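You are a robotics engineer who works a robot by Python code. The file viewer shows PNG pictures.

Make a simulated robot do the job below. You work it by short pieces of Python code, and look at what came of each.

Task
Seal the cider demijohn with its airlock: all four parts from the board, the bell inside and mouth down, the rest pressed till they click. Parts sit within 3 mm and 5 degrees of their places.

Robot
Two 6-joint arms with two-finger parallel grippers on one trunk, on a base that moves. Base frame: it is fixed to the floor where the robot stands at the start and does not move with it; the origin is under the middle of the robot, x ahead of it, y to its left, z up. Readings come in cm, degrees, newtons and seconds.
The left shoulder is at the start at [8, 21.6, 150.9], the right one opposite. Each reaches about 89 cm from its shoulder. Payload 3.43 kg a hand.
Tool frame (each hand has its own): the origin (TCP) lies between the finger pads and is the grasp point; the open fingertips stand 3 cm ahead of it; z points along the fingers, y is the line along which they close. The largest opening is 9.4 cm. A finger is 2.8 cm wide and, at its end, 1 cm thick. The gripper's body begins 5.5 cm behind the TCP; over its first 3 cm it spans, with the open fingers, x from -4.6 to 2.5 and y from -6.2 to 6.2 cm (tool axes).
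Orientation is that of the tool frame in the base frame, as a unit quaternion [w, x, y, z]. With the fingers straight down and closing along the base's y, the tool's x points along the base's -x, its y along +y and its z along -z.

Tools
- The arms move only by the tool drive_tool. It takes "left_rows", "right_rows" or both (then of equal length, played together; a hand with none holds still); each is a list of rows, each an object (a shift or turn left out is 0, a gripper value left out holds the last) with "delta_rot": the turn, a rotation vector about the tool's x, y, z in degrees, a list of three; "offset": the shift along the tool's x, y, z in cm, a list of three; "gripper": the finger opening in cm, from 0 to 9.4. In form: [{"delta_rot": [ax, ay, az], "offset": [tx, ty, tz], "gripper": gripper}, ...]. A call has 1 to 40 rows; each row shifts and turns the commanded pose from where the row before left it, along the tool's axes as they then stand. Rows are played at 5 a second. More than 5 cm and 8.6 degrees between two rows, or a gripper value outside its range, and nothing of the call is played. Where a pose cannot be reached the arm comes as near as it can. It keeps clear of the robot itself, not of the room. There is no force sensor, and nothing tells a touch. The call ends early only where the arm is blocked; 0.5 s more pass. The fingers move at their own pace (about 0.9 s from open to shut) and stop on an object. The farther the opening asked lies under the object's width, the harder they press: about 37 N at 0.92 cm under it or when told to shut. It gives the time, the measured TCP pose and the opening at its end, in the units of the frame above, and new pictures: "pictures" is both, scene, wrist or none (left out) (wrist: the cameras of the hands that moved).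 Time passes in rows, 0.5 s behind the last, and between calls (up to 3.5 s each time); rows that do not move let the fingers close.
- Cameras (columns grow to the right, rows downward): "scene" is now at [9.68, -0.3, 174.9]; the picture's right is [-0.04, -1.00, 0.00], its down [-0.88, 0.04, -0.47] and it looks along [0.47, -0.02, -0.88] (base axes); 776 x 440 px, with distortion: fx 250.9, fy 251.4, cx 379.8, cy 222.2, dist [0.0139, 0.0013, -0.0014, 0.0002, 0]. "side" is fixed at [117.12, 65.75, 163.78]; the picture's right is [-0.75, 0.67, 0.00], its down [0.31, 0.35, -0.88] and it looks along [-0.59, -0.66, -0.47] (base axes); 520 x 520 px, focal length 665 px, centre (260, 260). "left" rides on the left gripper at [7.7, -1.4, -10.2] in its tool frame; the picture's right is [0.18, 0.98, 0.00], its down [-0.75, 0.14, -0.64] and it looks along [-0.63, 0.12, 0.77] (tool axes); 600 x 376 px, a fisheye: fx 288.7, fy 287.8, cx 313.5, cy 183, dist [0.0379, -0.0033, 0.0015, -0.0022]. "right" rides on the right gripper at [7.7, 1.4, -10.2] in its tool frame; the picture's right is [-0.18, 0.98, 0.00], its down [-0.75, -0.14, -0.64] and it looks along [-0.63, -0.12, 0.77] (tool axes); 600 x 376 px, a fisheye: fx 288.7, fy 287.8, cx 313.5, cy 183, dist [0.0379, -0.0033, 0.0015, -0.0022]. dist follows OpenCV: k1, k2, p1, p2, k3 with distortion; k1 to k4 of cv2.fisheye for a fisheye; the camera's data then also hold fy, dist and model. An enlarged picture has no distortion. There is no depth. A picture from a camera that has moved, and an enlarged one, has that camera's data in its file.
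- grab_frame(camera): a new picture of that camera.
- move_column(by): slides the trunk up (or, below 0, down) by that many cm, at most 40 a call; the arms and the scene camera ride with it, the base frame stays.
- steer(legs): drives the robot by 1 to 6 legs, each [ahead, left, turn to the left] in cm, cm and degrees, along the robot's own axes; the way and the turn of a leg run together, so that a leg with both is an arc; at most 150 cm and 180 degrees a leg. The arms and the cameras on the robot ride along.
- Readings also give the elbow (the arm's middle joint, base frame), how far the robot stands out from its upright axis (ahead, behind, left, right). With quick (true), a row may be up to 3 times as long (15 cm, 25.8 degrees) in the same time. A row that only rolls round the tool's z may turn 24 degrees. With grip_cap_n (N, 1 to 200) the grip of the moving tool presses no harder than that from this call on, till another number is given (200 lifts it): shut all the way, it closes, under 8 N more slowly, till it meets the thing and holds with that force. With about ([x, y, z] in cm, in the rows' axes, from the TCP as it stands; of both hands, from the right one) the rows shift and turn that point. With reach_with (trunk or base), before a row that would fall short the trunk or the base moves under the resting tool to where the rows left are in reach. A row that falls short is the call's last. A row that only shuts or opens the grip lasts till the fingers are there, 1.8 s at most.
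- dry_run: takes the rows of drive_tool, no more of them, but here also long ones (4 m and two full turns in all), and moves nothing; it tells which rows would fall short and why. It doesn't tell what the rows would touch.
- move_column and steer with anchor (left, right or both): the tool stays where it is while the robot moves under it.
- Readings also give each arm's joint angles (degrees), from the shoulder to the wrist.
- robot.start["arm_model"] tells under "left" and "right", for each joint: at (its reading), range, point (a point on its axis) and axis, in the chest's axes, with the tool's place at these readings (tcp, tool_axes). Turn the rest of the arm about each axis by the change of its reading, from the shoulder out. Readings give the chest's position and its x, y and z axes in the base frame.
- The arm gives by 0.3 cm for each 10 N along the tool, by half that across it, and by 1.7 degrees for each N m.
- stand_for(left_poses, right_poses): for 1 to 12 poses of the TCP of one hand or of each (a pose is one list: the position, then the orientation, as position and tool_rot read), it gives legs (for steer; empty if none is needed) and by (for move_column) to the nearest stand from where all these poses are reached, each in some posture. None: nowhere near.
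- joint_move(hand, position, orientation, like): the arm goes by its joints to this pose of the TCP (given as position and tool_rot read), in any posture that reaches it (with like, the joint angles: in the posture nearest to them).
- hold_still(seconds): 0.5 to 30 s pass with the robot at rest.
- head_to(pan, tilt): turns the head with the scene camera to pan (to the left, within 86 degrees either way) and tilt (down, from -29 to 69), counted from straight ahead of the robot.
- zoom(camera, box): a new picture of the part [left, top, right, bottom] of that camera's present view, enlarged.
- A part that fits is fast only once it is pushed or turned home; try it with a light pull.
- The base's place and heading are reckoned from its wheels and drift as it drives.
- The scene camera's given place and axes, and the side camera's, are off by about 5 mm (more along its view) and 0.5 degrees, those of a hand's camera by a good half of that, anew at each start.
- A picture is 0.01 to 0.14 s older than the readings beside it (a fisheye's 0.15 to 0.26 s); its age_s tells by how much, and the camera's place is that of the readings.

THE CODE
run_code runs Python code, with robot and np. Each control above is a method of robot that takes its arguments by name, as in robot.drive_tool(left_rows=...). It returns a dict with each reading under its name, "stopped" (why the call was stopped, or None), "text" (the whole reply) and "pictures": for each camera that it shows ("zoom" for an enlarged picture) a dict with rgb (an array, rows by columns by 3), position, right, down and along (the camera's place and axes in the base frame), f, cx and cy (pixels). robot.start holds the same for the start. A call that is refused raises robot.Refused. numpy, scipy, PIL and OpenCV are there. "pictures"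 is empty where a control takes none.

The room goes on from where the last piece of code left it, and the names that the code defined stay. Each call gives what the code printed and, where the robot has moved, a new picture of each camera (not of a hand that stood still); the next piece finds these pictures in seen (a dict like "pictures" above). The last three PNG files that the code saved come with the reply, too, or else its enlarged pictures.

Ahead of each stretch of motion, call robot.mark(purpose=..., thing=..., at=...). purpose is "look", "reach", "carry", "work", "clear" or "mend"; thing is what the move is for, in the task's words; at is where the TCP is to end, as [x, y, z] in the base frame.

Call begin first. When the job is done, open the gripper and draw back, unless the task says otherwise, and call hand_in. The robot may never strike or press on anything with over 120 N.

Request:
begin()

```text
The code runs in /workdir/runs/start0.
t: 0.0
left_position: [62.44, 13.68, 112.86]
left_tool_rot: [-0.001, 0.0, 1.0, 0.0]
left_opening: 9.41
left_joint angles: [-8.3, 36.2, 0.0, 77.9, 0.0, -114.0, 8.3]
left_elbow: [32.07, 17.79, 123.74]
right_position: [53.7, -38.71, 106.34]
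right_tool_rot: [0.0, 0.0, 1.0, 0.0]
right_opening: 9.4
right_joint angles: [20.6, 23.2, 0.0, 87.5, 0.0, -110.7, -20.6]
right_elbow: [24.65, -27.63, 118.66]
trunk travel left (down, up): [-84.0, 0.0]
robot x, y, heading: [-0.23, -0.11, 0.1]
stands out: [67.0, 33.2, 30.4, 44.9]
chest position: [0.0, 0.02, 150.93]
chest axes: [[1.0, 0.0, -0.0003], [0.0, 1.0, 0.0001], [0.0003, -0.0001, 1.0]]
head pan, tilt: [-2.5, 61.7]
at 0 s; pictures: scene, right, left, side
```

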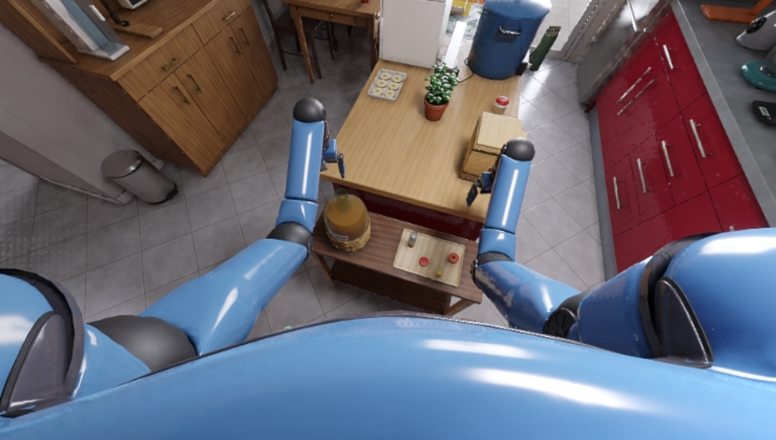

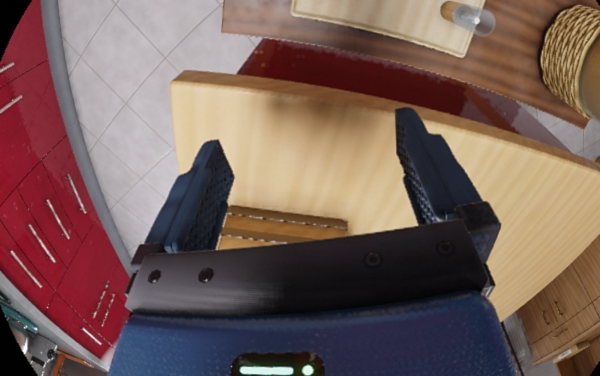

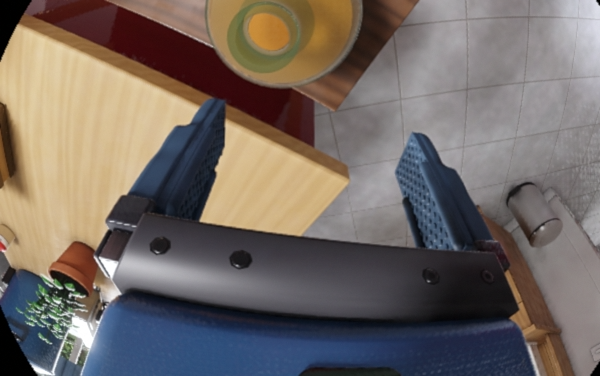

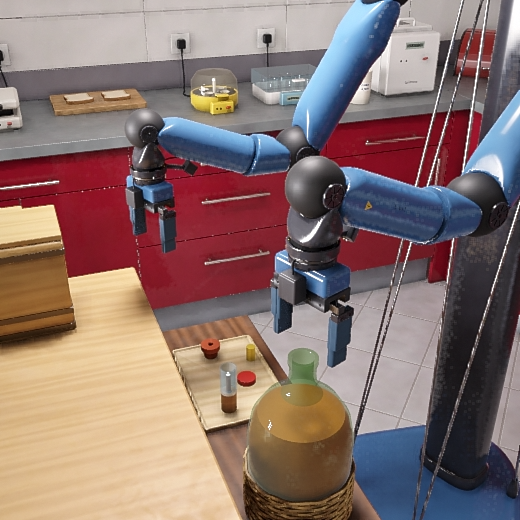

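```python
import cv2
from PIL import Image
print(robot.start.keys())
print({k:v for k,v in robot.start['pictures']['scene'].items() if k!='rgb'})
print(robot.start['arm_model'])
Z={}
def zs(cam,box,name):
    r=robot.zoom(camera=cam,box=box)
    p=r['pictures']['zoom']
    Image.fromarray(p['rgb']).save(name+'.png')
    Z[name]=p
    print(name,p['rgb'].shape,{k:v for k,v in p.items() if k!='rgb'})
    return p
zs('side',[175,325,275,425],'s_board')
zs('scene',[385,215,475,295],'c_board')
zs('side',[240,330,370,460],'s_neck')
```

```text
dict_keys(['stopped', 'text', 't', 'left_position', 'left_tool_rot', 'left_opening', 'left_joint angles', 'left_elbow', 'right_position', 'right_tool_rot', 'right_opening', 'right_joint angles', 'right_elbow', 'trunk travel left (down, up)', 'robot x, y, heading', 'stands out', 'chest position', 'chest axes', 'head pan, tilt', 'pictures', 'arm_model'])
{'position': array([  9.68,  -0.3 , 174.9 ]), 'right': array([-0.0432, -0.9991,  0.    ]), 'down': array([-0.8797,  0.0381, -0.474 ]), 'along': array([ 0.4735, -0.0204, -0.8805]), 'f': 250.9, 'cx': 379.8, 'cy': 222.2, 'fy': 251.4, 'dist': array([ 0.0139,  0.0013, -0.0014,  0.0002,  0.    ]), 'model': 'radial', 'age_s': 0.035}
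{'left': {'at': [-8.3, 36.18, 0.0, 77.86, 0.0, -114.04, 8.3], 'range': [[-107.0, 107.0], [-66.0, 124.0], [0.0, 0.0], [2.0, 147.0], [-164.0, 164.0], [-115.0, 115.0], [-172.0, 172.0]], 'point': [[7.95, 21.57, 10.21], [7.96, 21.57, 0.02], [14.31, 20.64, -8.75], [32.09, 18.05, -27.04], [42.77, 16.49, -26.28], [62.28, 13.65, -17.48], [62.28, 13.65, -24.48]], 'axis': [[-0.0003, 0.0001, 1.0], [-0.1443, -0.9895, 0.0], [0.0, 0.0, 0.0], [-0.1443, -0.9895, 0.0], [-0.9036, 0.1318, -0.4076], [-0.1443, -0.9895, 0.0], [-0.0003, 0.0, 1.0]], 'slides': [False, False, False, False, False, False, False], 'tcp': [62.28, 13.65, -37.98], 'tool_axes': [[-1.0, 0.0, -0.0003], [0.0, 1.0, 0.0], [0.0003, 0.0, -1.0]]}, 'right': {'at': [20.57, 23.22, 0.0, 87.47, 0.0, -110.68, -20.57], 'range': [[-107.0, 107.0], [-66.0, 124.0], [0.0, 0.0], [2.0, 147.0], [-164.0, 164.0], [-115.0, 115.0], [-172.0, 172.0]], 'point': [[7.95, -21.55, 10.21], [7.96, -21.55, 0.02], [11.97, -23.06, -9.97], [24.53, -27.77, -31.82], [34.65, -31.57, -31.69], [53.57, -38.67, -24.05], [53.57, -38.67, -31.05]], 'axis': [[0.0003, -0.0001, -1.0], [-0.3513, -0.9363, 0.0], [0.0, 0.0, 0.0], [-0.3513, -0.9363, 0.0], [0.8758, -0.3286, 0.3535], [-0.3513, -0.9363, 0.0], [0.0004, -0.0001, -1.0]], 'slides': [False, False, False, False, False, False, False], 'tcp': [53.57, -38.67, -44.55], 'tool_axes': [[-1.0, 0.0, -0.0004], [0.0, 1.0, -0.0001], [0.0004, -0.0001, -1.0]]}}
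s_board (520, 520, 3) {'position': array([117.12,  65.75, 163.78]), 'right': array([-0.7467,  0.6652,  0.    ]), 'down': array([ 0.3147,  0.3532, -0.881 ]), 'along': array([-0.586 , -0.6579, -0.4731]), 'f': 3458.1, 'cx': 442.0, 'cy': -338.0, 'age_s': 0.05}
c_board (443, 776, 3) {'position': array([  9.68,  -0.3 , 174.9 ]), 'right': array([-0.0432, -0.9991,  0.    ]), 'down': array([-0.8797,  0.0381, -0.474 ]), 'along': array([ 0.4735, -0.0204, -0.8805]), 'f': 1391.2, 'cx': 110.2, 'cy': 39.6, 'age_s': 0.035}
s_neck (520, 520, 3) {'position': array([117.12,  65.75, 163.78]), 'right': array([-0.7467,  0.6652,  0.    ]), 'down': array([ 0.3147,  0.3532, -0.881 ]), 'along': array([-0.586 , -0.6579, -0.4731]), 'f': 2660.1, 'cx': 80.0, 'cy': -280.0, 'age_s': 0.05}
at 0 s; pictures: s_board.png, c_board.png, s_neck.png
```

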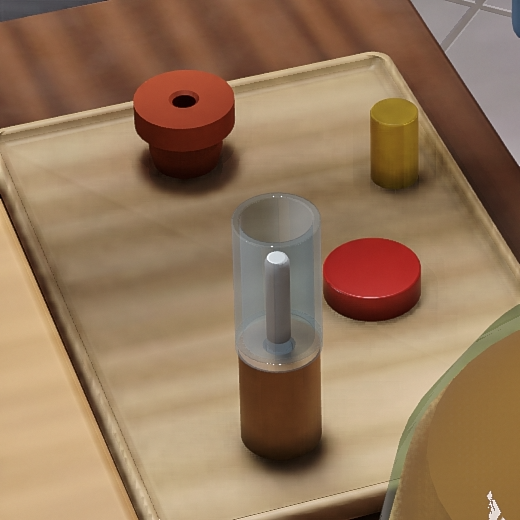

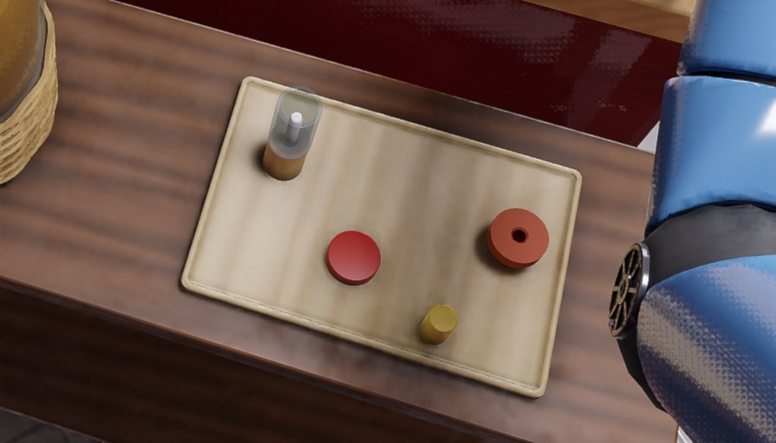

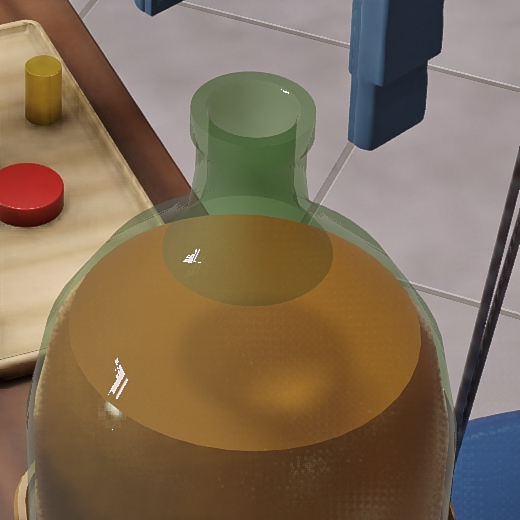

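```python
zs('side',[195,333,225,363],'s_bung')
zs('side',[208,358,268,418],'s_body')
zs('side',[236,338,266,368],'s_bell')
```

```text
s_bung (520, 520, 3) {'position': array([117.12,  65.75, 163.78]), 'right': array([-0.7467,  0.6652,  0.    ]), 'down': array([ 0.3147,  0.3532, -0.881 ]), 'along': array([-0.586 , -0.6579, -0.4731]), 'f': 10640.3, 'cx': 1060.0, 'cy': -1148.0, 'age_s': 0.05}
s_body (520, 520, 3) {'position': array([117.12,  65.75, 163.78]), 'right': array([-0.7467,  0.6652,  0.    ]), 'down': array([ 0.3147,  0.3532, -0.881 ]), 'along': array([-0.586 , -0.6579, -0.4731]), 'f': 5763.5, 'cx': 450.7, 'cy': -849.3, 'age_s': 0.05}
s_bell (520, 520, 3) {'position': array([117.12,  65.75, 163.78]), 'right': array([-0.7467,  0.6652,  0.    ]), 'down': array([ 0.3147,  0.3532, -0.881 ]), 'along': array([-0.586 , -0.6579, -0.4731]), 'f': 10640.3, 'cx': 404.0, 'cy': -1228.0, 'age_s': 0.05}
at 0 s; pictures: s_bung.png, s_body.png, s_bell.png
```

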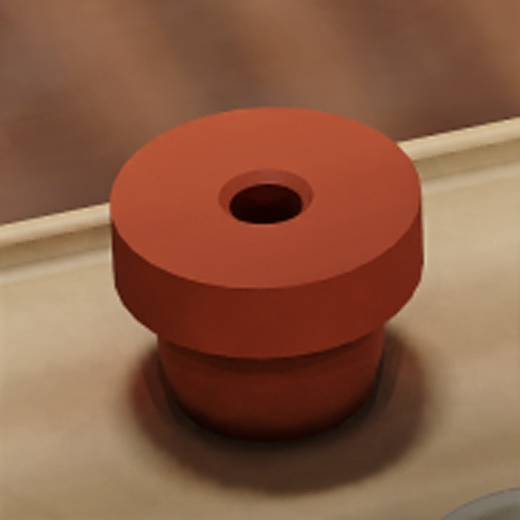

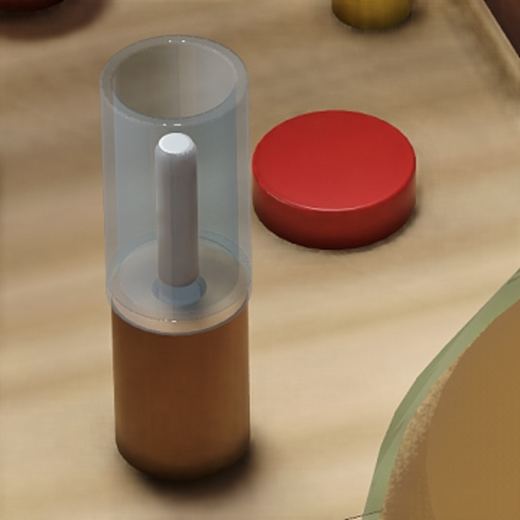

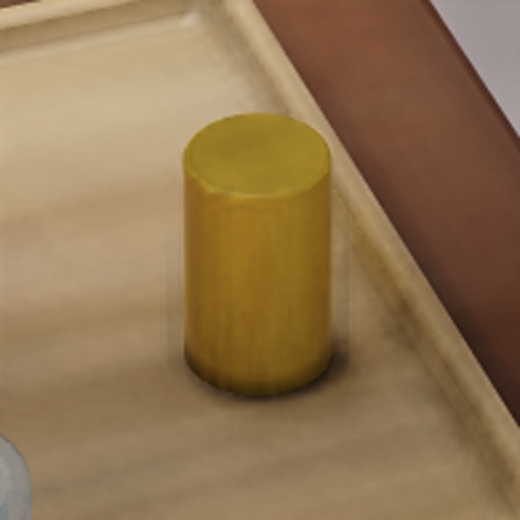

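```python
zs('scene',[315,185,380,255],'c_jar')
zs('scene',[395,225,465,285],'c_board2')
zs('side',[273,335,333,395],'s_neck2')
```

```text
c_jar (443, 776, 3) {'position': array([  9.68,  -0.3 , 174.9 ]), 'right': array([-0.0432, -0.9991,  0.    ]), 'down': array([-0.8797,  0.0381, -0.474 ]), 'along': array([ 0.4735, -0.0204, -0.8805]), 'f': 1589.0, 'cx': 592.3, 'cy': 235.0, 'age_s': 0.035}
c_board2 (443, 776, 3) {'position': array([  9.68,  -0.3 , 174.9 ]), 'right': array([-0.0432, -0.9991,  0.    ]), 'down': array([-0.8797,  0.0381, -0.474 ]), 'along': array([ 0.4735, -0.0204, -0.8805]), 'f': 1854.9, 'cx': 17.4, 'cy': -20.7, 'age_s': 0.035}
s_neck2 (520, 520, 3) {'position': array([117.12,  65.75, 163.78]), 'right': array([-0.7467,  0.6652,  0.    ]), 'down': array([ 0.3147,  0.3532, -0.881 ]), 'along': array([-0.586 , -0.6579, -0.4731]), 'f': 5763.5, 'cx': -112.7, 'cy': -650.0, 'age_s': 0.05}
at 0 s; pictures: c_jar.png, c_board2.png, s_neck2.png
```

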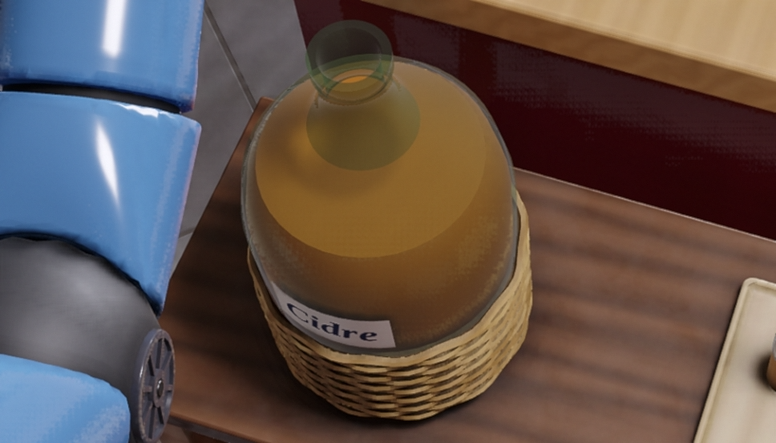

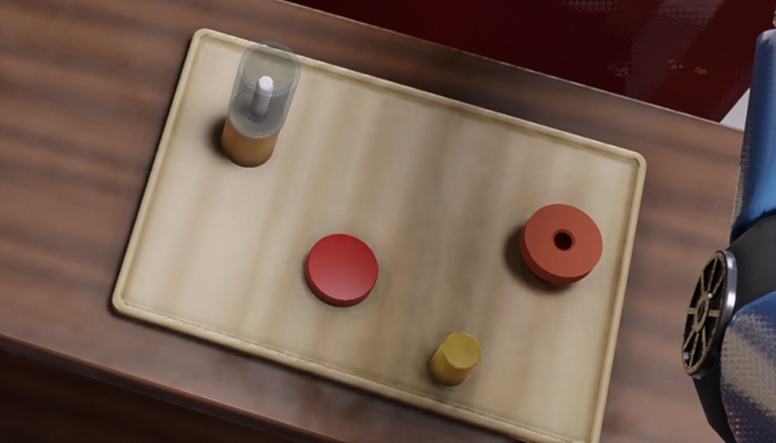

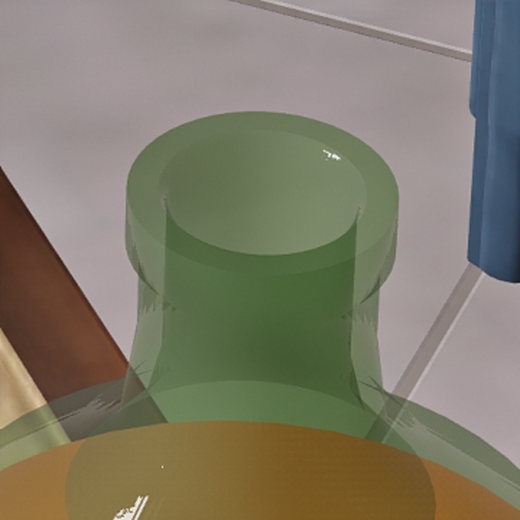

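```python
def ray(p,u,v):
    if 'dist' in p and p.get('model') is not None and np.any(np.asarray(p['dist'])!=0):
        K=np.array([[p['f'],0,p['cx']],[0,p.get('fy',p['f']),p['cy']],[0,0,1.]])
        pt=np.array([[[u,v]]],float)
        if p['model']=='radial': xy=cv2.undistortPoints(pt,K,np.asarray(p['dist'],float))[0,0]
        else: xy=cv2.fisheye.undistortPoints(pt,K,np.asarray(p['dist'],float))[0,0]
    else:
        xy=[(u-p['cx'])/p['f'],(v-p['cy'])/p.get('fy',p['f'])]
    d=np.asarray(p['along'])+xy[0]*np.asarray(p['right'])+xy[1]*np.asarray(p['down'])
    return np.asarray(p['position'],float),d/np.linalg.norm(d)
def tri(rs):
    A=np.zeros((3,3));b=np.zeros(3)
    for o,d in rs:
        M=np.eye(3)-np.outer(d,d);A+=M;b+=M@o
    x=np.linalg.solve(A,b)
    return x,[round(float(np.linalg.norm((np.eye(3)-np.outer(d,d))@(x-o))),2) for o,d in rs]
def onz(r,z):
    o,d=r; return o+d*(z-o[2])/d[2]
def proj(p,X):
    X=np.atleast_2d(np.asarray(X,float))-np.asarray(p['position'])
    c=np.stack([X@p['right'],X@p['down'],X@p['along']],1)
    if 'dist' in p and p.get('model') is not None and np.any(np.asarray(p['dist'])!=0):
        K=np.array([[p['f'],0,p['cx']],[0,p.get('fy',p['f']),p['cy']],[0,0,1.]])
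        if p['model']=='radial': uv=cv2.projectPoints(c,np.zeros(3),np.zeros(3),K,np.asarray(p['dist'],float))[0][:,0]
        else: uv=cv2.fisheye.projectPoints(c[None],np.zeros(3),np.zeros(3),K,np.asarray(p['dist'],float))[0][0]
        return uv
    return np.stack([p['cx']+p['f']*c[:,0]/c[:,2],p['cy']+p.get('fy',p['f'])*c[:,1]/c[:,2]],1)
np.set_printoptions(precision=2,suppress=True)
T={}
for n,a,b in [('bung top',('s_bung',266,197),('c_board2',563,239)),('bell top',('s_bell',257,155),('c_board2',462,350)),('cap top',('s_body',334,160),('c_board2',342,265)),('body top',('s_body',174,80),('c_board2',269,68)),('tube top',('s_body',175,142),('c_board2',265,82)),('neck',('s_neck2',262,191),('c_jar',349,57))]:
    x,e=tri([ray(Z[a[0]],*a[1:]),ray(Z[b[0]],*b[1:])]);T[n]=x
    print(n,x,e,'side depth',(x-Z[a[0]]['position'])@Z[a[0]]['along'])
zs('left',[215,0,330,90],'l_neck')
zs('right',[420,0,520,70],'r_body')
```

```text
bung top [ 44.54 -32.22  77.31] [0.09, 0.09] side depth 147.89847358730978
bell top [ 38.45 -25.57  77.35] [0.04, 0.04] side depth 147.072676793549
cap top [ 44.29 -20.18  75.22] [0.1, 0.1] side depth 141.1125366792493
body top [ 52.51 -15.9   84.24] [0.16, 0.16] side depth 129.21113507154178
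tube top [ 52.51 -15.9   82.49] [0.18, 0.18] side depth 130.0426193483343
neck [ 59.06  10.47 104.49] [0.2, 0.2] side depth 98.44453152595977
l_neck (600, 600, 3) {'position': array([ 54.61,  12.16, 122.93]), 'right': array([-0.18,  0.98, -0.  ]), 'down': array([0.75, 0.14, 0.64]), 'along': array([ 0.63,  0.12, -0.77]), 'f': 1275.4, 'cx': 516.6, 'cy': 994.1, 'age_s': 0.201}
r_body (600, 600, 3) {'position': array([ 45.82, -37.14, 116.28]), 'right': array([ 0.19,  0.98, -0.  ]), 'down': array([ 0.75, -0.14,  0.64]), 'along': array([ 0.63, -0.12, -0.77]), 'f': 1005.9, 'cx': -406.5, 'cy': 963.4, 'age_s': 0.229}
at 0 s; pictures: l_neck.png, r_body.png
```

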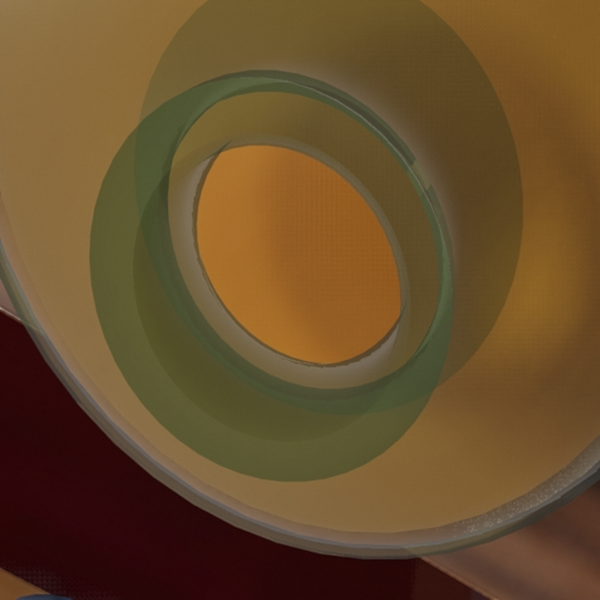

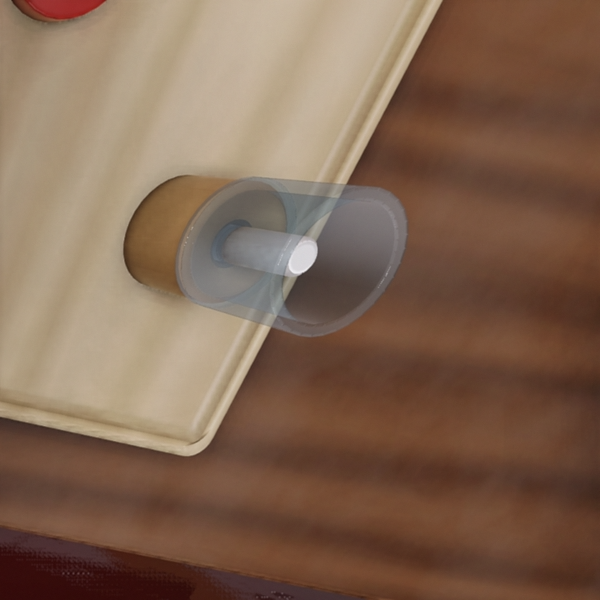

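```python
P0=robot.start['pictures']
x,e=tri([ray(P0['side'],135,268),ray(P0['right'],181,71)]);print('counter right corner',x,e)
zc=x[2]
x,e=tri([ray(P0['scene'],321,176),ray(P0['left'],348,172)]);print('counter left corner',x,e)
for uv in [(135,268),(190,395),(245,520)]: print(onz(ray(P0['side'],*uv),zc))
for uv in [(325,177),(400,197),(470,215)]: print(onz(ray(P0['scene'],*uv),zc))
print('breadbox',onz(ray(P0['side'],75,333),zc),onz(ray(P0['scene'],461,177),zc))
# neck from left hand cam
for z in (104,104.5,105): print(onz(ray(Z['l_neck'],265,285),z))
print(onz(ray(Z['r_body'],303,256),82.5))
from scipy.spatial.transform import Rotation as Rot
def q2R(q): return Rot.from_quat([q[1],q[2],q[3],q[0]])
def R2q(R): 
    q=R.as_quat(); return [q[3],q[0],q[1],q[2]]
RD=Rot.from_matrix(np.array([[-1,0,0],[0,1,0],[0,0,-1.]]))
def down(yaw,pitch=0):
    # pitch>0: fingers tilt forward (toward yaw direction)
    return Rot.from_euler('z',yaw,degrees=True)*Rot.from_euler('y',-pitch,degrees=True)*RD
CMD={h:[np.array(robot.start[h+'_position'],float),q2R(robot.start[h+'_tool_rot'])] for h in ('left','right')}
def torows(start,poses,grips=None):
    p,R=start;rows=[]
    for i,(p2,R2) in enumerate(poses):
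        r={'offset':[float(v) for v in R.inv().apply(np.asarray(p2)-p)],'delta_rot':[float(v) for v in (R.inv()*R2).as_rotvec(degrees=True)]}
        if grips is not None and grips[i] is not None: r['gripper']=float(grips[i])
        rows.append(r);p,R=np.asarray(p2,float),R2
    return rows
for yaw in (0,44):
    r=robot.dry_run(right_rows=torows(CMD['right'],[([44.5,-32.2,90],down(yaw)),([44.5,-32.2,79],down(yaw)),([45,-20,112],down(yaw)),([59,10.5,113],down(44)),([59,10.5,119],down(44)),([59,10.5,107],down(44)),([50,-10,108],down(44)),([52.5,-15.9,83],down(yaw)),([44.3,-20.2,77.2],down(yaw)),([38.4,-25.6,79],down(yaw))]))
    print(r['text'])
```

```text
counter right corner [ 50.86 -50.74  91.28] [0.16, 0.16]
counter left corner [78.76 21.8  89.88] [0.01, 0.01]
[ 50.89 -50.97  91.28]
[67.8  -7.23 91.28]
[77.56 18.32 91.28]
[77.04 19.74 91.28]
[ 65.71 -10.8   91.28]
[ 56.26 -36.94  91.28]
breadbox [ 73.39 -36.57  91.28] [ 74.55 -37.06  91.28]
[ 58.77   9.56 104.  ]
[ 58.66   9.63 104.5 ]
[ 58.55   9.7  105.  ]
[ 52.23 -18.46  82.5 ]
right hand would fall short: row 3, 4, 5, 6, 7 (row 3: joint 5 at its end (1 is at the shoulder); short by 7.7 cm and 0.0 degrees; another posture of the arm reaches the last pose; with reach_with the robot looks for a place from which the rows are in reach)
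right hand would fall short: row 3, 4, 5, 6, 7 (row 3: joint 5 at its end (1 is at the shoulder); short by 7.9 cm and 0.0 degrees; another posture of the arm reaches the last pose; with reach_with the robot looks for a place from which the rows are in reach)
at 0 s; pictures: scene, side
```

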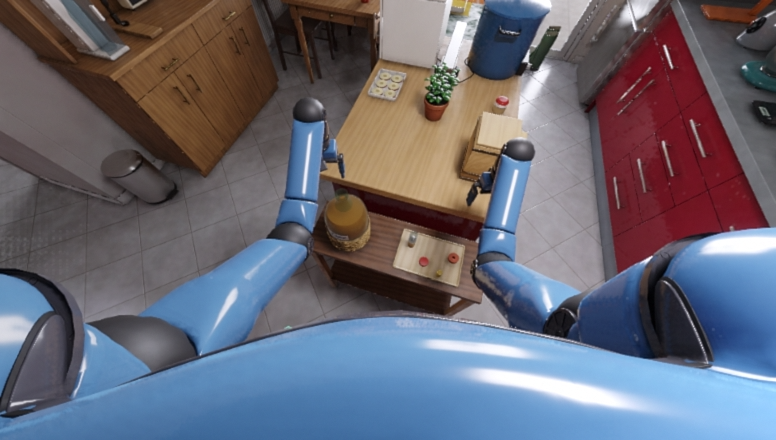

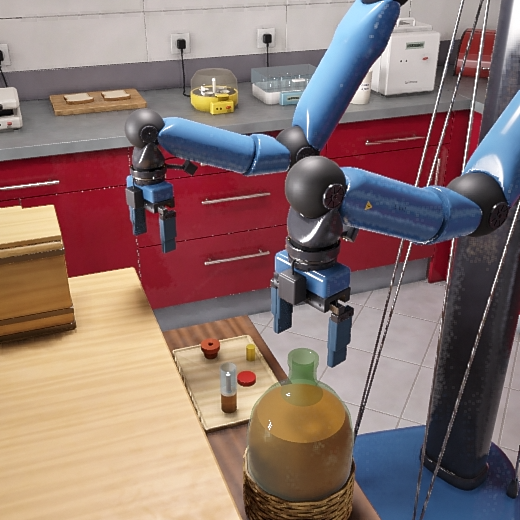

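```python
def overlay(p,lines,name,pts=None,rot=False):
    im=np.ascontiguousarray(p['rgb']).copy()
    for L,c in lines:
        uv=proj(p,L)
        cv2.polylines(im,[np.round((uv-0.5)*16).astype(np.int32)],False,c,1,cv2.LINE_AA,4)
    if rot: im=im[::-1,::-1]
    Image.fromarray(im).save(name+'.png')
def fingerlines(pos,R,op):
    out=[]
    for s in (1,-1):
        a=s*op/2;b=s*(op/2+1)
        tip=np.array([[1.4,a,3],[-1.4,a,3],[-1.4,b,3],[1.4,b,3],[1.4,a,3]])
        out.append((R.apply(tip)+pos,(255,255,0)))
        for x in (1.4,-1.4):
            out.append((R.apply([[x,a,3],[x,a,-3]])+pos,(255,0,0)))
    return out
p=zs('side',[262,290,362,390],'s_lf');overlay(p,fingerlines(*CMD['left'],9.4),'s_lf')
p=zs('side',[115,185,190,260],'s_rf');overlay(p,fingerlines(*CMD['right'],9.4),'s_rf')
p=zs('right',[150,60,490,300],'r_f');overlay(p,fingerlines(*CMD['right'],9.4),'r_f')
```

```text
s_lf (520, 520, 3) {'position': array([117.12,  65.75, 163.78]), 'right': array([-0.75,  0.67,  0.  ]), 'down': array([ 0.31,  0.35, -0.88]), 'along': array([-0.59, -0.66, -0.47]), 'f': 3458.1, 'cx': -10.4, 'cy': -156.0, 'age_s': 0.05}
s_rf (520, 520, 3) {'position': array([117.12,  65.75, 163.78]), 'right': array([-0.75,  0.67,  0.  ]), 'down': array([ 0.31,  0.35, -0.88]), 'along': array([-0.59, -0.66, -0.47]), 'f': 4610.8, 'cx': 1005.3, 'cy': 520.0, 'age_s': 0.05}
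r_f (600, 600, 3) {'position': array([ 45.82, -37.14, 116.28]), 'right': array([ 0.19,  0.98, -0.  ]), 'down': array([ 0.75, -0.14,  0.64]), 'along': array([ 0.63, -0.12, -0.77]), 'f': 427.3, 'cx': 285.4, 'cy': 305.9, 'age_s': 0.229}
at 0 s; pictures: s_lf.png, s_rf.png, r_f.png
```

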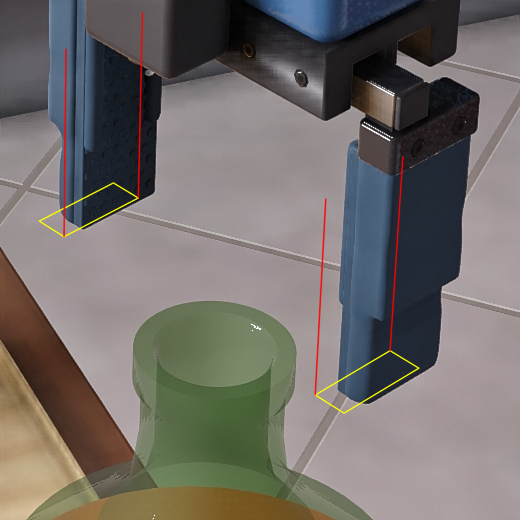

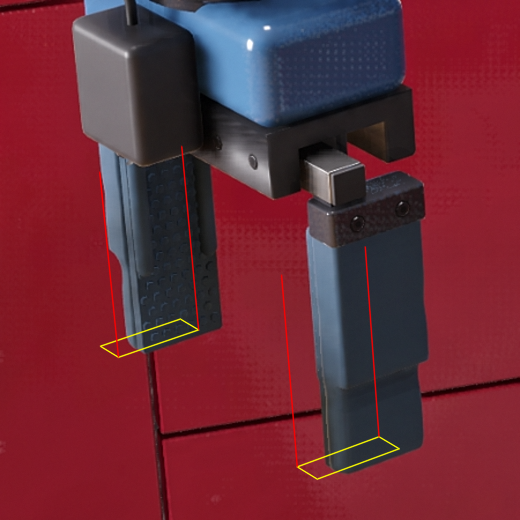

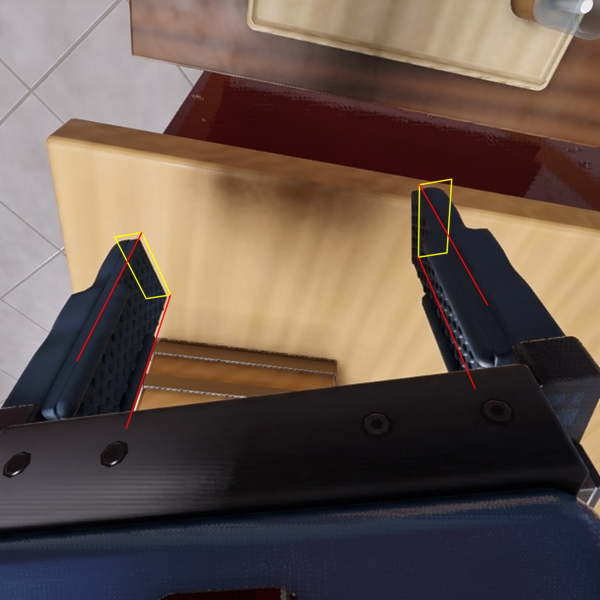

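```python
from scipy.optimize import least_squares
# camera correction: 6-vector in the camera's own axes (dx,dy,dz cm; rx,ry,rz deg)
def corr(p,c):
    M=np.stack([p['right'],p['down'],p['along']],1).astype(float)
    U,_,Vt=np.linalg.svd(M);M=U@Vt
    q=dict(p);q['position']=np.asarray(p['position'],float)+M@c[:3]
    M2=M@Rot.from_rotvec(c[3:],degrees=True).as_matrix()
    q['right'],q['down'],q['along']=M2.T
    return q
OBS=[] # cam, pic, point name, u, v, sigma px
def ob(cam,p,n,u,v,s=1.5): OBS.append((cam,p,n,u,v,s))
for n,a,b in [('bung',('s_bung',266,197),('c_board2',563,239)),('bell',('s_bell',257,155),('c_board2',462,350)),('cap',('s_body',334,160),('c_board2',342,265)),('bodytop',('s_body',174,80),('c_board2',269,68)),('tube',('s_body',175,142),('c_board2',265,82)),('neck',('s_neck2',262,191),('c_jar',349,57))]:
    ob('side',Z[a[0]],n,*a[1:],2);ob('scene',Z[b[0]],n,*b[1:],1.5)
ob('right',Z['r_body'],'tube',303,256,2)
ob('left',Z['l_neck'],'neck',262,283,6)
ob('side',P0['side'],'cr',135,268,2);ob('right',P0['right'],'cr',181,71,3)
KNOWN={}
def known(n,h,t): KNOWN[n]=CMD[h][0]+CMD[h][1].apply(t)
known('l1','left',[0,5.2,3]);ob('side',Z['s_lf'],'l1',389,377,3)
known('l2','left',[0,-5.2,3]);ob('side',Z['s_lf'],'l2',108,205,3)
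known('r1','right',[0,5.2,3]);ob('side',Z['s_rf'],'r1',374,452,3)
known('r2','right',[0,-5.2,3]);ob('side',Z['s_rf'],'r2',173,335,3)
ob('right',Z['r_f'],'r1',430,221,2.5);ob('right',Z['r_f'],'r2',140,269,2.5)
CAMS=['side','scene','left','right']
SIG={'side':[.35,.35,.7,.35,.35,.35],'scene':[.35,.35,.7,.35,.35,.35],'left':[.2,.2,.3,.2,.2,.2],'right':[.2,.2,.3,.2,.2,.2]}
def BA(verbose=True,extra=None):
    names=sorted({o[2] for o in OBS if o[2] not in KNOWN})
    x0=[np.zeros(24)]
    for n in names: x0.append(tri([ray(o[1],o[3],o[4]) for o in OBS if o[2]==n])[0])
    x0=np.concatenate(x0)
    def un(x):
        C={c:x[6*i:6*i+6] for i,c in enumerate(CAMS)}
        X=dict(KNOWN);X.update({n:x[24+3*i:27+3*i] for i,n in enumerate(names)});return C,X
    def f(x):
        C,X=un(x);r=[C[c]/np.array(SIG[c]) for c in CAMS]
        for cam,p,n,u,v,s in OBS: r.append((proj(corr(p,C[cam]),X[n])[0]-[u,v])/s)
        if extra: r.append(np.asarray(extra(X)))
        return np.concatenate(r)
    s=least_squares(f,x0);C,X=un(s.x)
    cov=np.linalg.inv(s.jac.T@s.jac);sd=np.sqrt(np.diag(cov))
    if verbose:
        for c in CAMS: print(c,C[c])
        for i,n in enumerate(names): print(n,X[n],'+-',sd[24+3*i:27+3*i])
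        rr=s.fun[24:24+2*len(OBS)].reshape(-1,2)
        print('big res',[(o[0],o[2],r.round(1).tolist()) for o,r in zip(OBS,rr) if np.abs(r).max()>1.5],'cost',s.cost)
    return C,X
C,X=BA()
```

```text
side [-0.04  0.    0.11 -0.08 -0.29  0.13]
scene [ 0.34  0.14 -0.29 -0.15  0.67  0.22]
left [-0.12  0.11  0.08 -0.04 -0.03 -0.03]
right [ 0.1   0.01 -0.1   0.08  0.13 -0.02]
bell [ 38.08 -27.34  76.01] +- [0.15 0.17 0.19]
bodytop [ 52.35 -17.51  83.12] +- [0.11 0.13 0.14]
bung [ 44.22 -34.17  75.96] +- [0.14 0.18 0.18]
cap [ 44.01 -21.9   73.89] +- [0.14 0.16 0.19]
cr [ 51.04 -51.02  90.74] +- [0.27 0.48 0.6 ]
neck [ 58.99   9.36 103.76] +- [0.12 0.12 0.12]
tube [ 52.36 -17.55  81.33] +- [0.1  0.1  0.12]
big res [('side', 'cr', [1.5, 0.8])] cost 7.785608631212353
at 0 s; pictures: none, as the robot has not moved
```

```python
from scipy.interpolate import PchipInterpolator, CubicSpline
from scipy.spatial.transform import Slerp
def path(start,wps,speed=18.,rspeed=35.,n=None,ease=True):
    """smooth path through waypoints [(p,R)...]; returns poses at 5 Hz"""
    Ps=np.array([start[0]]+[np.asarray(w[0],float) for w in wps]);Rs=Rot.concatenate([start[1]]+[w[1] for w in wps])
    d=[max(np.linalg.norm(Ps[i+1]-Ps[i])/speed,np.degrees((Rs[i].inv()*Rs[i+1]).magnitude())/rspeed,1e-3) for i in range(len(wps))]
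    s=np.concatenate([[0],np.cumsum(d)]);Tt=s[-1]
    f=PchipInterpolator(s,Ps) if len(wps)>1 else (lambda t: Ps[0]+(Ps[1]-Ps[0])*np.asarray(t)[:,None]/Tt)
    sl=Slerp(s,Rs)
    if n is None: n=max(1,int(np.ceil(Tt*5*(1.3 if ease else 1))))
    u=np.arange(1,n+1)/n
    if ease:
        a=0.22;v=1/(1-a)
        u=np.where(u<a,v*u*u/(2*a),np.where(u>1-a,1-v*(1-u)**2/(2*a),v*(u-a/2)))
    t=np.clip(u*Tt,0,Tt);pp=f(t);rr=sl(t)
    return [(pp[i],rr[i]) for i in range(n)]
LAST={}
def report(r,hs):
    LAST.update(r)
    for h in hs:
        m=np.array(r[h+'_position']);Rm=q2R(r[h+'_tool_rot'])
        print(h,'t',r['t'],'cmd',CMD[h][0],'meas',m,'diff',m-CMD[h][0],'rot err',(Rm*CMD[h][1].inv()).as_rotvec(degrees=True),'open',r[h+'_opening'],'q',r[h+'_joint angles'],'chest',r['chest position'],'stopped',r['stopped'])
def go(right=None,left=None,rg=None,lg=None,dry=False,**kw):
    a={}
    for h,ps,g in (('right',right,rg),('left',left,lg)):
        if ps is None: continue
        if g is not None and np.isscalar(g): g=[g]+[None]*(len(ps)-1)
        a[h+'_rows']=torows(CMD[h],ps,g)
    if dry:
        r=robot.dry_run(**a);print(r['text']);return r
    r=robot.drive_tool(**a,**kw)
    hs=[]
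    for h,ps in (('right',right),('left',left)):
        if ps is not None: CMD[h]=[np.array(ps[-1][0],float),ps[-1][1]];hs.append(h)
    report(r,hs)
    if r['stopped']: print(r['text'])
    return r
def handcam(h,pos,R):
    p=dict(P0[h]);p0=np.array(robot.start[h+'_position']);R0=q2R(robot.start[h+'_tool_rot']);D=R*R0.inv()
    p['position']=pos+D.apply(np.array(p['position'])-p0)
    for k in ('right','down','along'): p[k]=D.apply(np.array(p[k]))
    return p
NECK=X['neck'].copy()
LP=(np.array([46.,23.5,113.5]),down(-50,55))
pc=handcam('left',*LP);print(pc['position'],proj(pc,[[*NECK[:2],z] for z in (100,104,108,112,116)]))
print('left tips',LP[0]+LP[1].apply([[0,5,3],[0,-5,3]]))
YAW=44;RG=down(YAW)
pr=path(CMD['right'],[([46.5,-35.3,97],down(22)),([44.2,-34.2,85],RG)],n=14)
pl=path(CMD['left'],[LP],n=14)
for a,b in zip(pr,pl): print(a[0],b[0])
print(max(np.linalg.norm(r['delta_rot']) for r in torows(CMD['left'],pl)))
_=go(pr,pl,dry=True)
```

```text
[ 36.65  32.28 112.84] [[321.52  49.46]
 [316.27  81.88]
 [310.84 116.15]
 [305.36 151.5 ]
 [299.97 186.99]]
left tips [[ 51.41  24.83 111.78]
 [ 43.75  18.4  111.78]]
[ 53.41 -38.57 106.1 ] [ 62.2   13.83 112.87]
[ 52.57 -38.18 105.37] [ 61.46  14.26 112.9 ]
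[ 51.23 -37.54 104.09] [ 60.24  14.99 112.95]
[ 49.71 -36.82 102.45] [ 58.74  15.89 113.  ]
[ 48.38 -36.19 100.71] [ 57.23  16.79 113.06]
[ 47.3  -35.68  98.89] [ 55.73  17.69 113.12]
[ 46.5 -35.3  97. ] [ 54.22  18.59 113.18]
[ 45.87 -35.    95.03] [ 52.71  19.49 113.24]
[ 45.29 -34.72  92.94] [ 51.21  20.39 113.3 ]
[ 44.79 -34.48  90.76] [ 49.7   21.29 113.36]
[ 44.42 -34.31  88.48] [ 48.2   22.19 113.41]
[ 44.25 -34.22  86.57] [ 46.98  22.92 113.46]
[ 44.2 -34.2  85.4] [ 46.24  23.35 113.49]
[ 44.2 -34.2  85. ] [ 46.   23.5 113.5]
6.691522679803852
every row is in reach
at 0 s; pictures: scene, side
```

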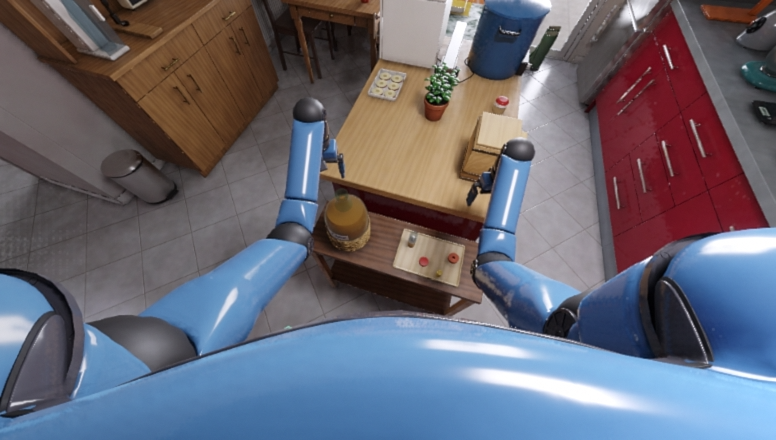

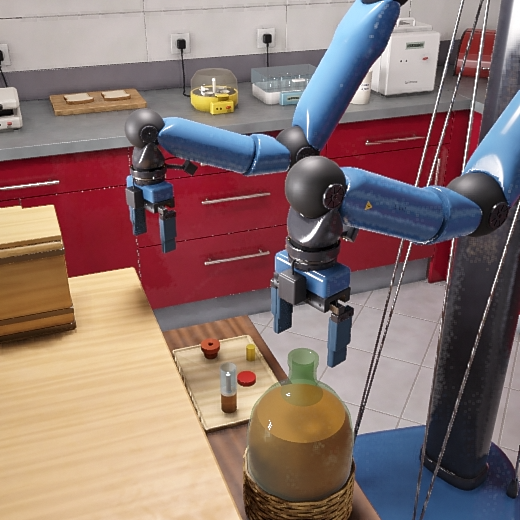

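```python
robot.mark(purpose='reach',thing='bung',at=[44.2,-34.2,78.0])
r=go(pr,pl,rg=list(np.linspace(9.1,6.6,7))+[None]*7)
```

```text
right t 3.3 cmd [ 44.2 -34.2  85. ] meas [ 44.05 -34.22  84.81] diff [-0.15 -0.02 -0.19] rot err [ 0.19 -0.17 -0.06] open 6.62 q [19.5, 6.4, 0.0, 72.3, 0.3, -78.5, -63.6] chest [-0.02, 0.03, 150.93] stopped None
left t 3.3 cmd [ 46.   23.5 113.5] meas [ 45.92  23.54 113.51] diff [-0.08  0.04  0.01] rot err [ 0.03 -0.23  0.04] open 9.41 q [28.5, -4.6, 0.0, 120.8, 53.9, -96.1, -62.2] chest [-0.02, 0.03, 150.93] stopped None
at 3 s; pictures: scene, right, left, side
```

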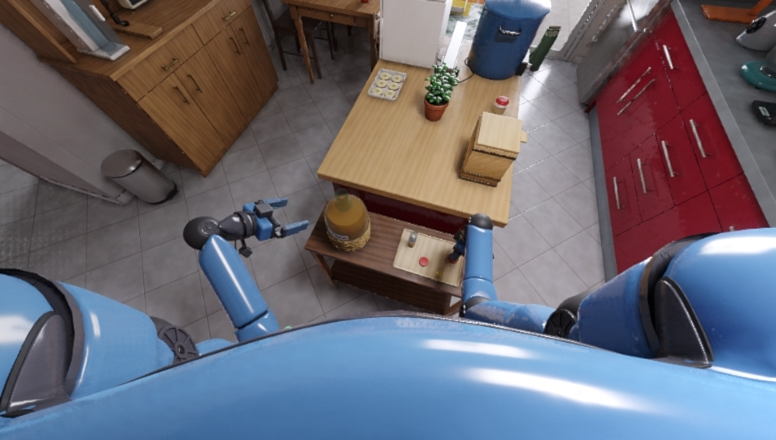

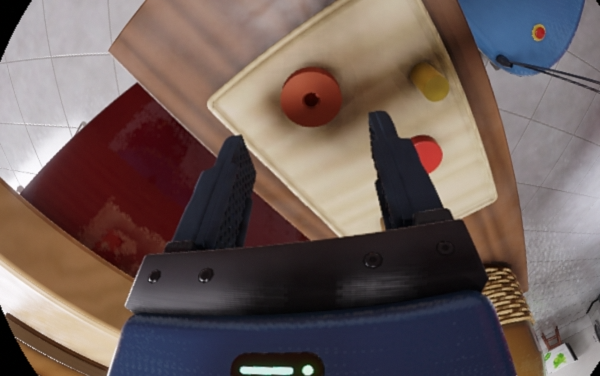

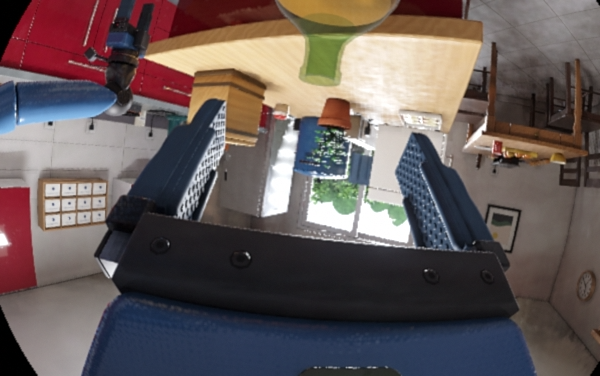

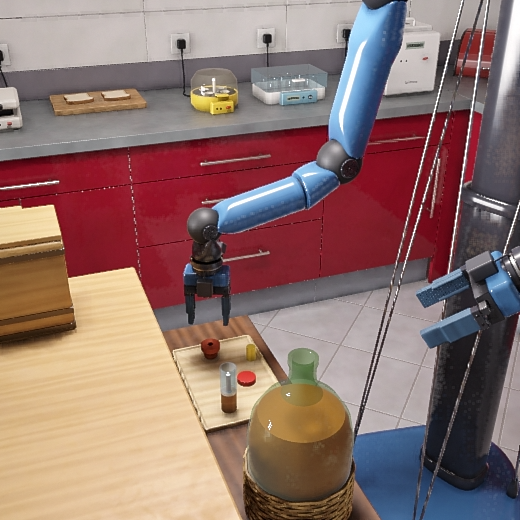

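```python
r=robot.grab_frame(camera='right');print(r['text'])
p=zs('right',[261,50,361,150],'r_bung')
p=zs('right',[385,45,485,185],'r_bell')
p=zs('left',[270,10,370,110],'l_neck2')
```

```text
taken
r_bung (600, 600, 3) {'position': array([ 37.32, -38.57,  94.99]), 'right': array([-0.55,  0.84, -0.  ]), 'down': array([0.64, 0.42, 0.65]), 'along': array([ 0.54,  0.36, -0.76]), 'f': 1563.4, 'cx': 314.5, 'cy': 780.0, 'age_s': 0.233}
r_bell (600, 600, 3) {'position': array([ 37.32, -38.57,  94.99]), 'right': array([-0.55,  0.84, -0.  ]), 'down': array([0.64, 0.42, 0.65]), 'along': array([ 0.54,  0.36, -0.76]), 'f': 1015.9, 'cx': -195.4, 'cy': 592.1, 'age_s': 0.233}
l_neck2 (600, 600, 3) {'position': array([ 36.73,  32.44, 112.8 ]), 'right': array([ 0.68,  0.71, -0.15]), 'down': array([0.05, 0.16, 0.99]), 'along': array([ 0.73, -0.68,  0.08]), 'f': 1412.2, 'cx': 262.9, 'cy': 965.1, 'age_s': 0.205}
at 3 s; pictures: r_bung.png, r_bell.png, l_neck2.png
```

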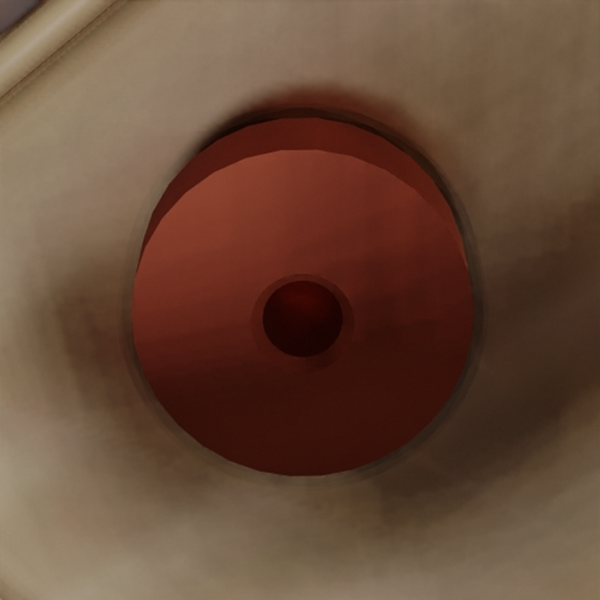

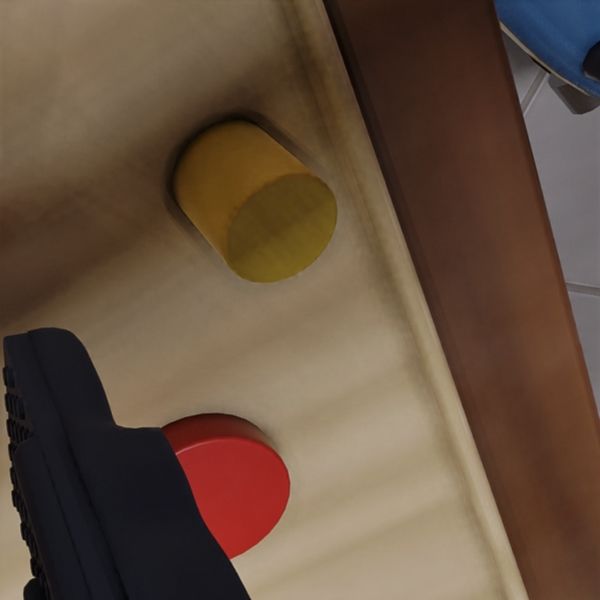

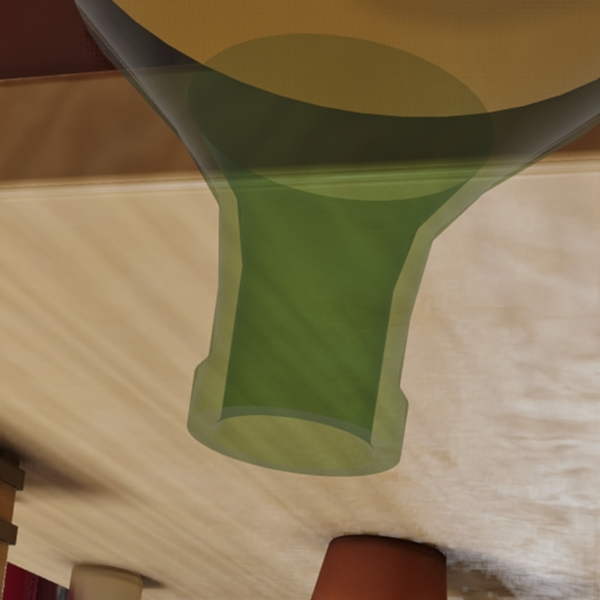

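```python
p=zs('side',[167,285,254,372],'s_rf2')
p=zs('scene',[295,175,395,232],'c_neck2')
```

```text
s_rf2 (520, 520, 3) {'position': array([117.12,  65.75, 163.78]), 'right': array([-0.75,  0.67,  0.  ]), 'down': array([ 0.31,  0.35, -0.88]), 'along': array([-0.59, -0.66, -0.47]), 'f': 3974.8, 'cx': 555.9, 'cy': -149.4, 'age_s': 0.021}
c_neck2 (443, 776, 3) {'position': array([  9.65,  -0.28, 174.9 ]), 'right': array([-0.04, -1.  ,  0.  ]), 'down': array([-0.88,  0.04, -0.47]), 'along': array([ 0.47, -0.02, -0.88]), 'f': 1950.1, 'cx': 657.9, 'cy': 366.0, 'age_s': 0.039}
at 3 s; pictures: s_rf2.png, c_neck2.png
```

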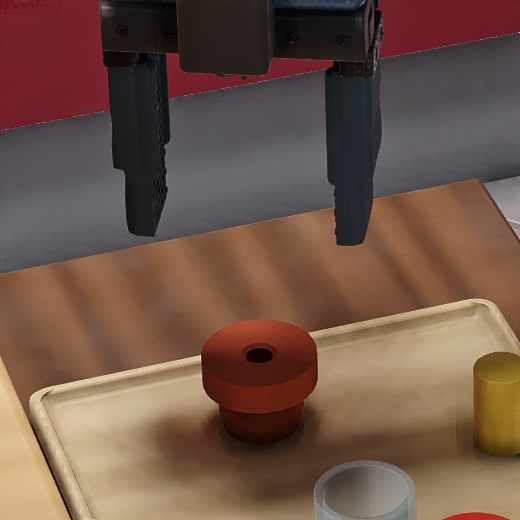

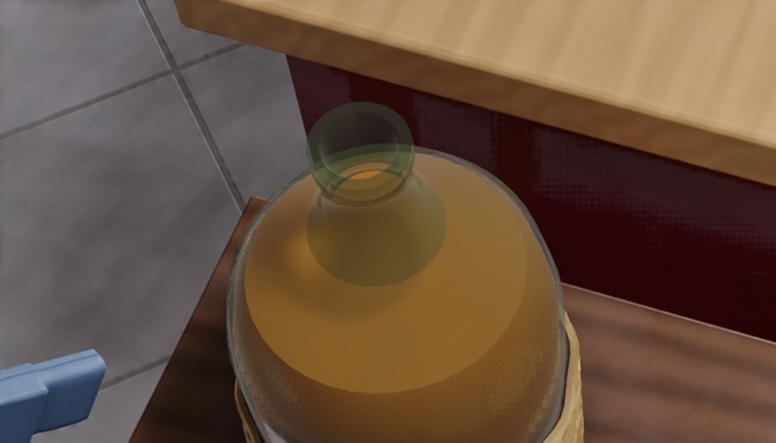

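```python
def meas(h): return np.array(LAST[h+'_position']),q2R(LAST[h+'_tool_rot'])
ob('right',Z['r_bung'],'bung',302.5,322,2)
ob('right',Z['r_bell'],'bell',283,228,2)
ob('left',Z['l_neck2'],'neck',295,440,2.5)
ob('scene',Z['c_neck2'],'neck',359.5,148,1.5)
pm,Rm=meas('right')
KNOWN['r3']=pm+Rm.apply([-1.3,3.31+.45,3]);ob('side',Z['s_rf2'],'r3',350,245,2.5)
KNOWN['r4']=pm+Rm.apply([-1.3,-3.31-.45,3]);ob('side',Z['s_rf2'],'r4',142,236,2.5)
C,X=BA()
def circ(c,r,R=None,n=48):
    t=np.linspace(0,2*np.pi,n+1);L=np.stack([r*np.cos(t),r*np.sin(t),0*t],1)
    return np.asarray(c)+(L if R is None else R.apply(L))
G=(0,255,0);Y=(255,255,0)
b=X['bung']
overlay(corr(Z['r_bung'],C['right']),[(circ(b,2.2),G),(circ(b-[0,0,1.2],2.2),Y),(circ(b,.66),G)],'o1')
overlay(corr(Z['s_bung'],C['side']),[(circ(b,2.2),G),(circ(b-[0,0,1.2],2.2),Y),(circ(b,.66),G),(circ(b-[0,0,3.2],1.4),G),(circ(b-[0,0,1.9],1.6),G)],'o2')
n=X['neck']
overlay(corr(Z['l_neck2'],C['left']),[(circ(n,2.35),G),(circ(n,1.65),Y)],'o3')
```

```text
side [-0.29  0.04  0.01 -0.05 -0.16  0.02]
scene [ 0.3   0.03 -0.49 -0.11  0.6   0.4 ]
left [-0.17  0.07  0.56  0.03 -0.24 -0.09]
right [ 0.1   0.01 -0.14  0.1   0.25  0.13]
bell [ 38.12 -27.1   76.2 ] +- [0.06 0.06 0.08]
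bodytop [ 52.41 -17.32  83.27] +- [0.07 0.09 0.1 ]
bung [ 44.25 -33.95  76.1 ] +- [0.05 0.05 0.07]
cap [ 44.05 -21.68  74.07] +- [0.08 0.1  0.12]
cr [ 51.01 -50.92  90.76] +- [0.27 0.47 0.6 ]
neck [ 59.15   9.5  103.94] +- [0.09 0.1  0.11]
tube [ 52.38 -17.42  81.42] +- [0.07 0.08 0.09]
big res [('side', 'cr', [1.5, 0.8]), ('side', 'r4', [2.0, 0.3])] cost 16.43272419198193
at 3 s; pictures: o1.png, o2.png, o3.png
```

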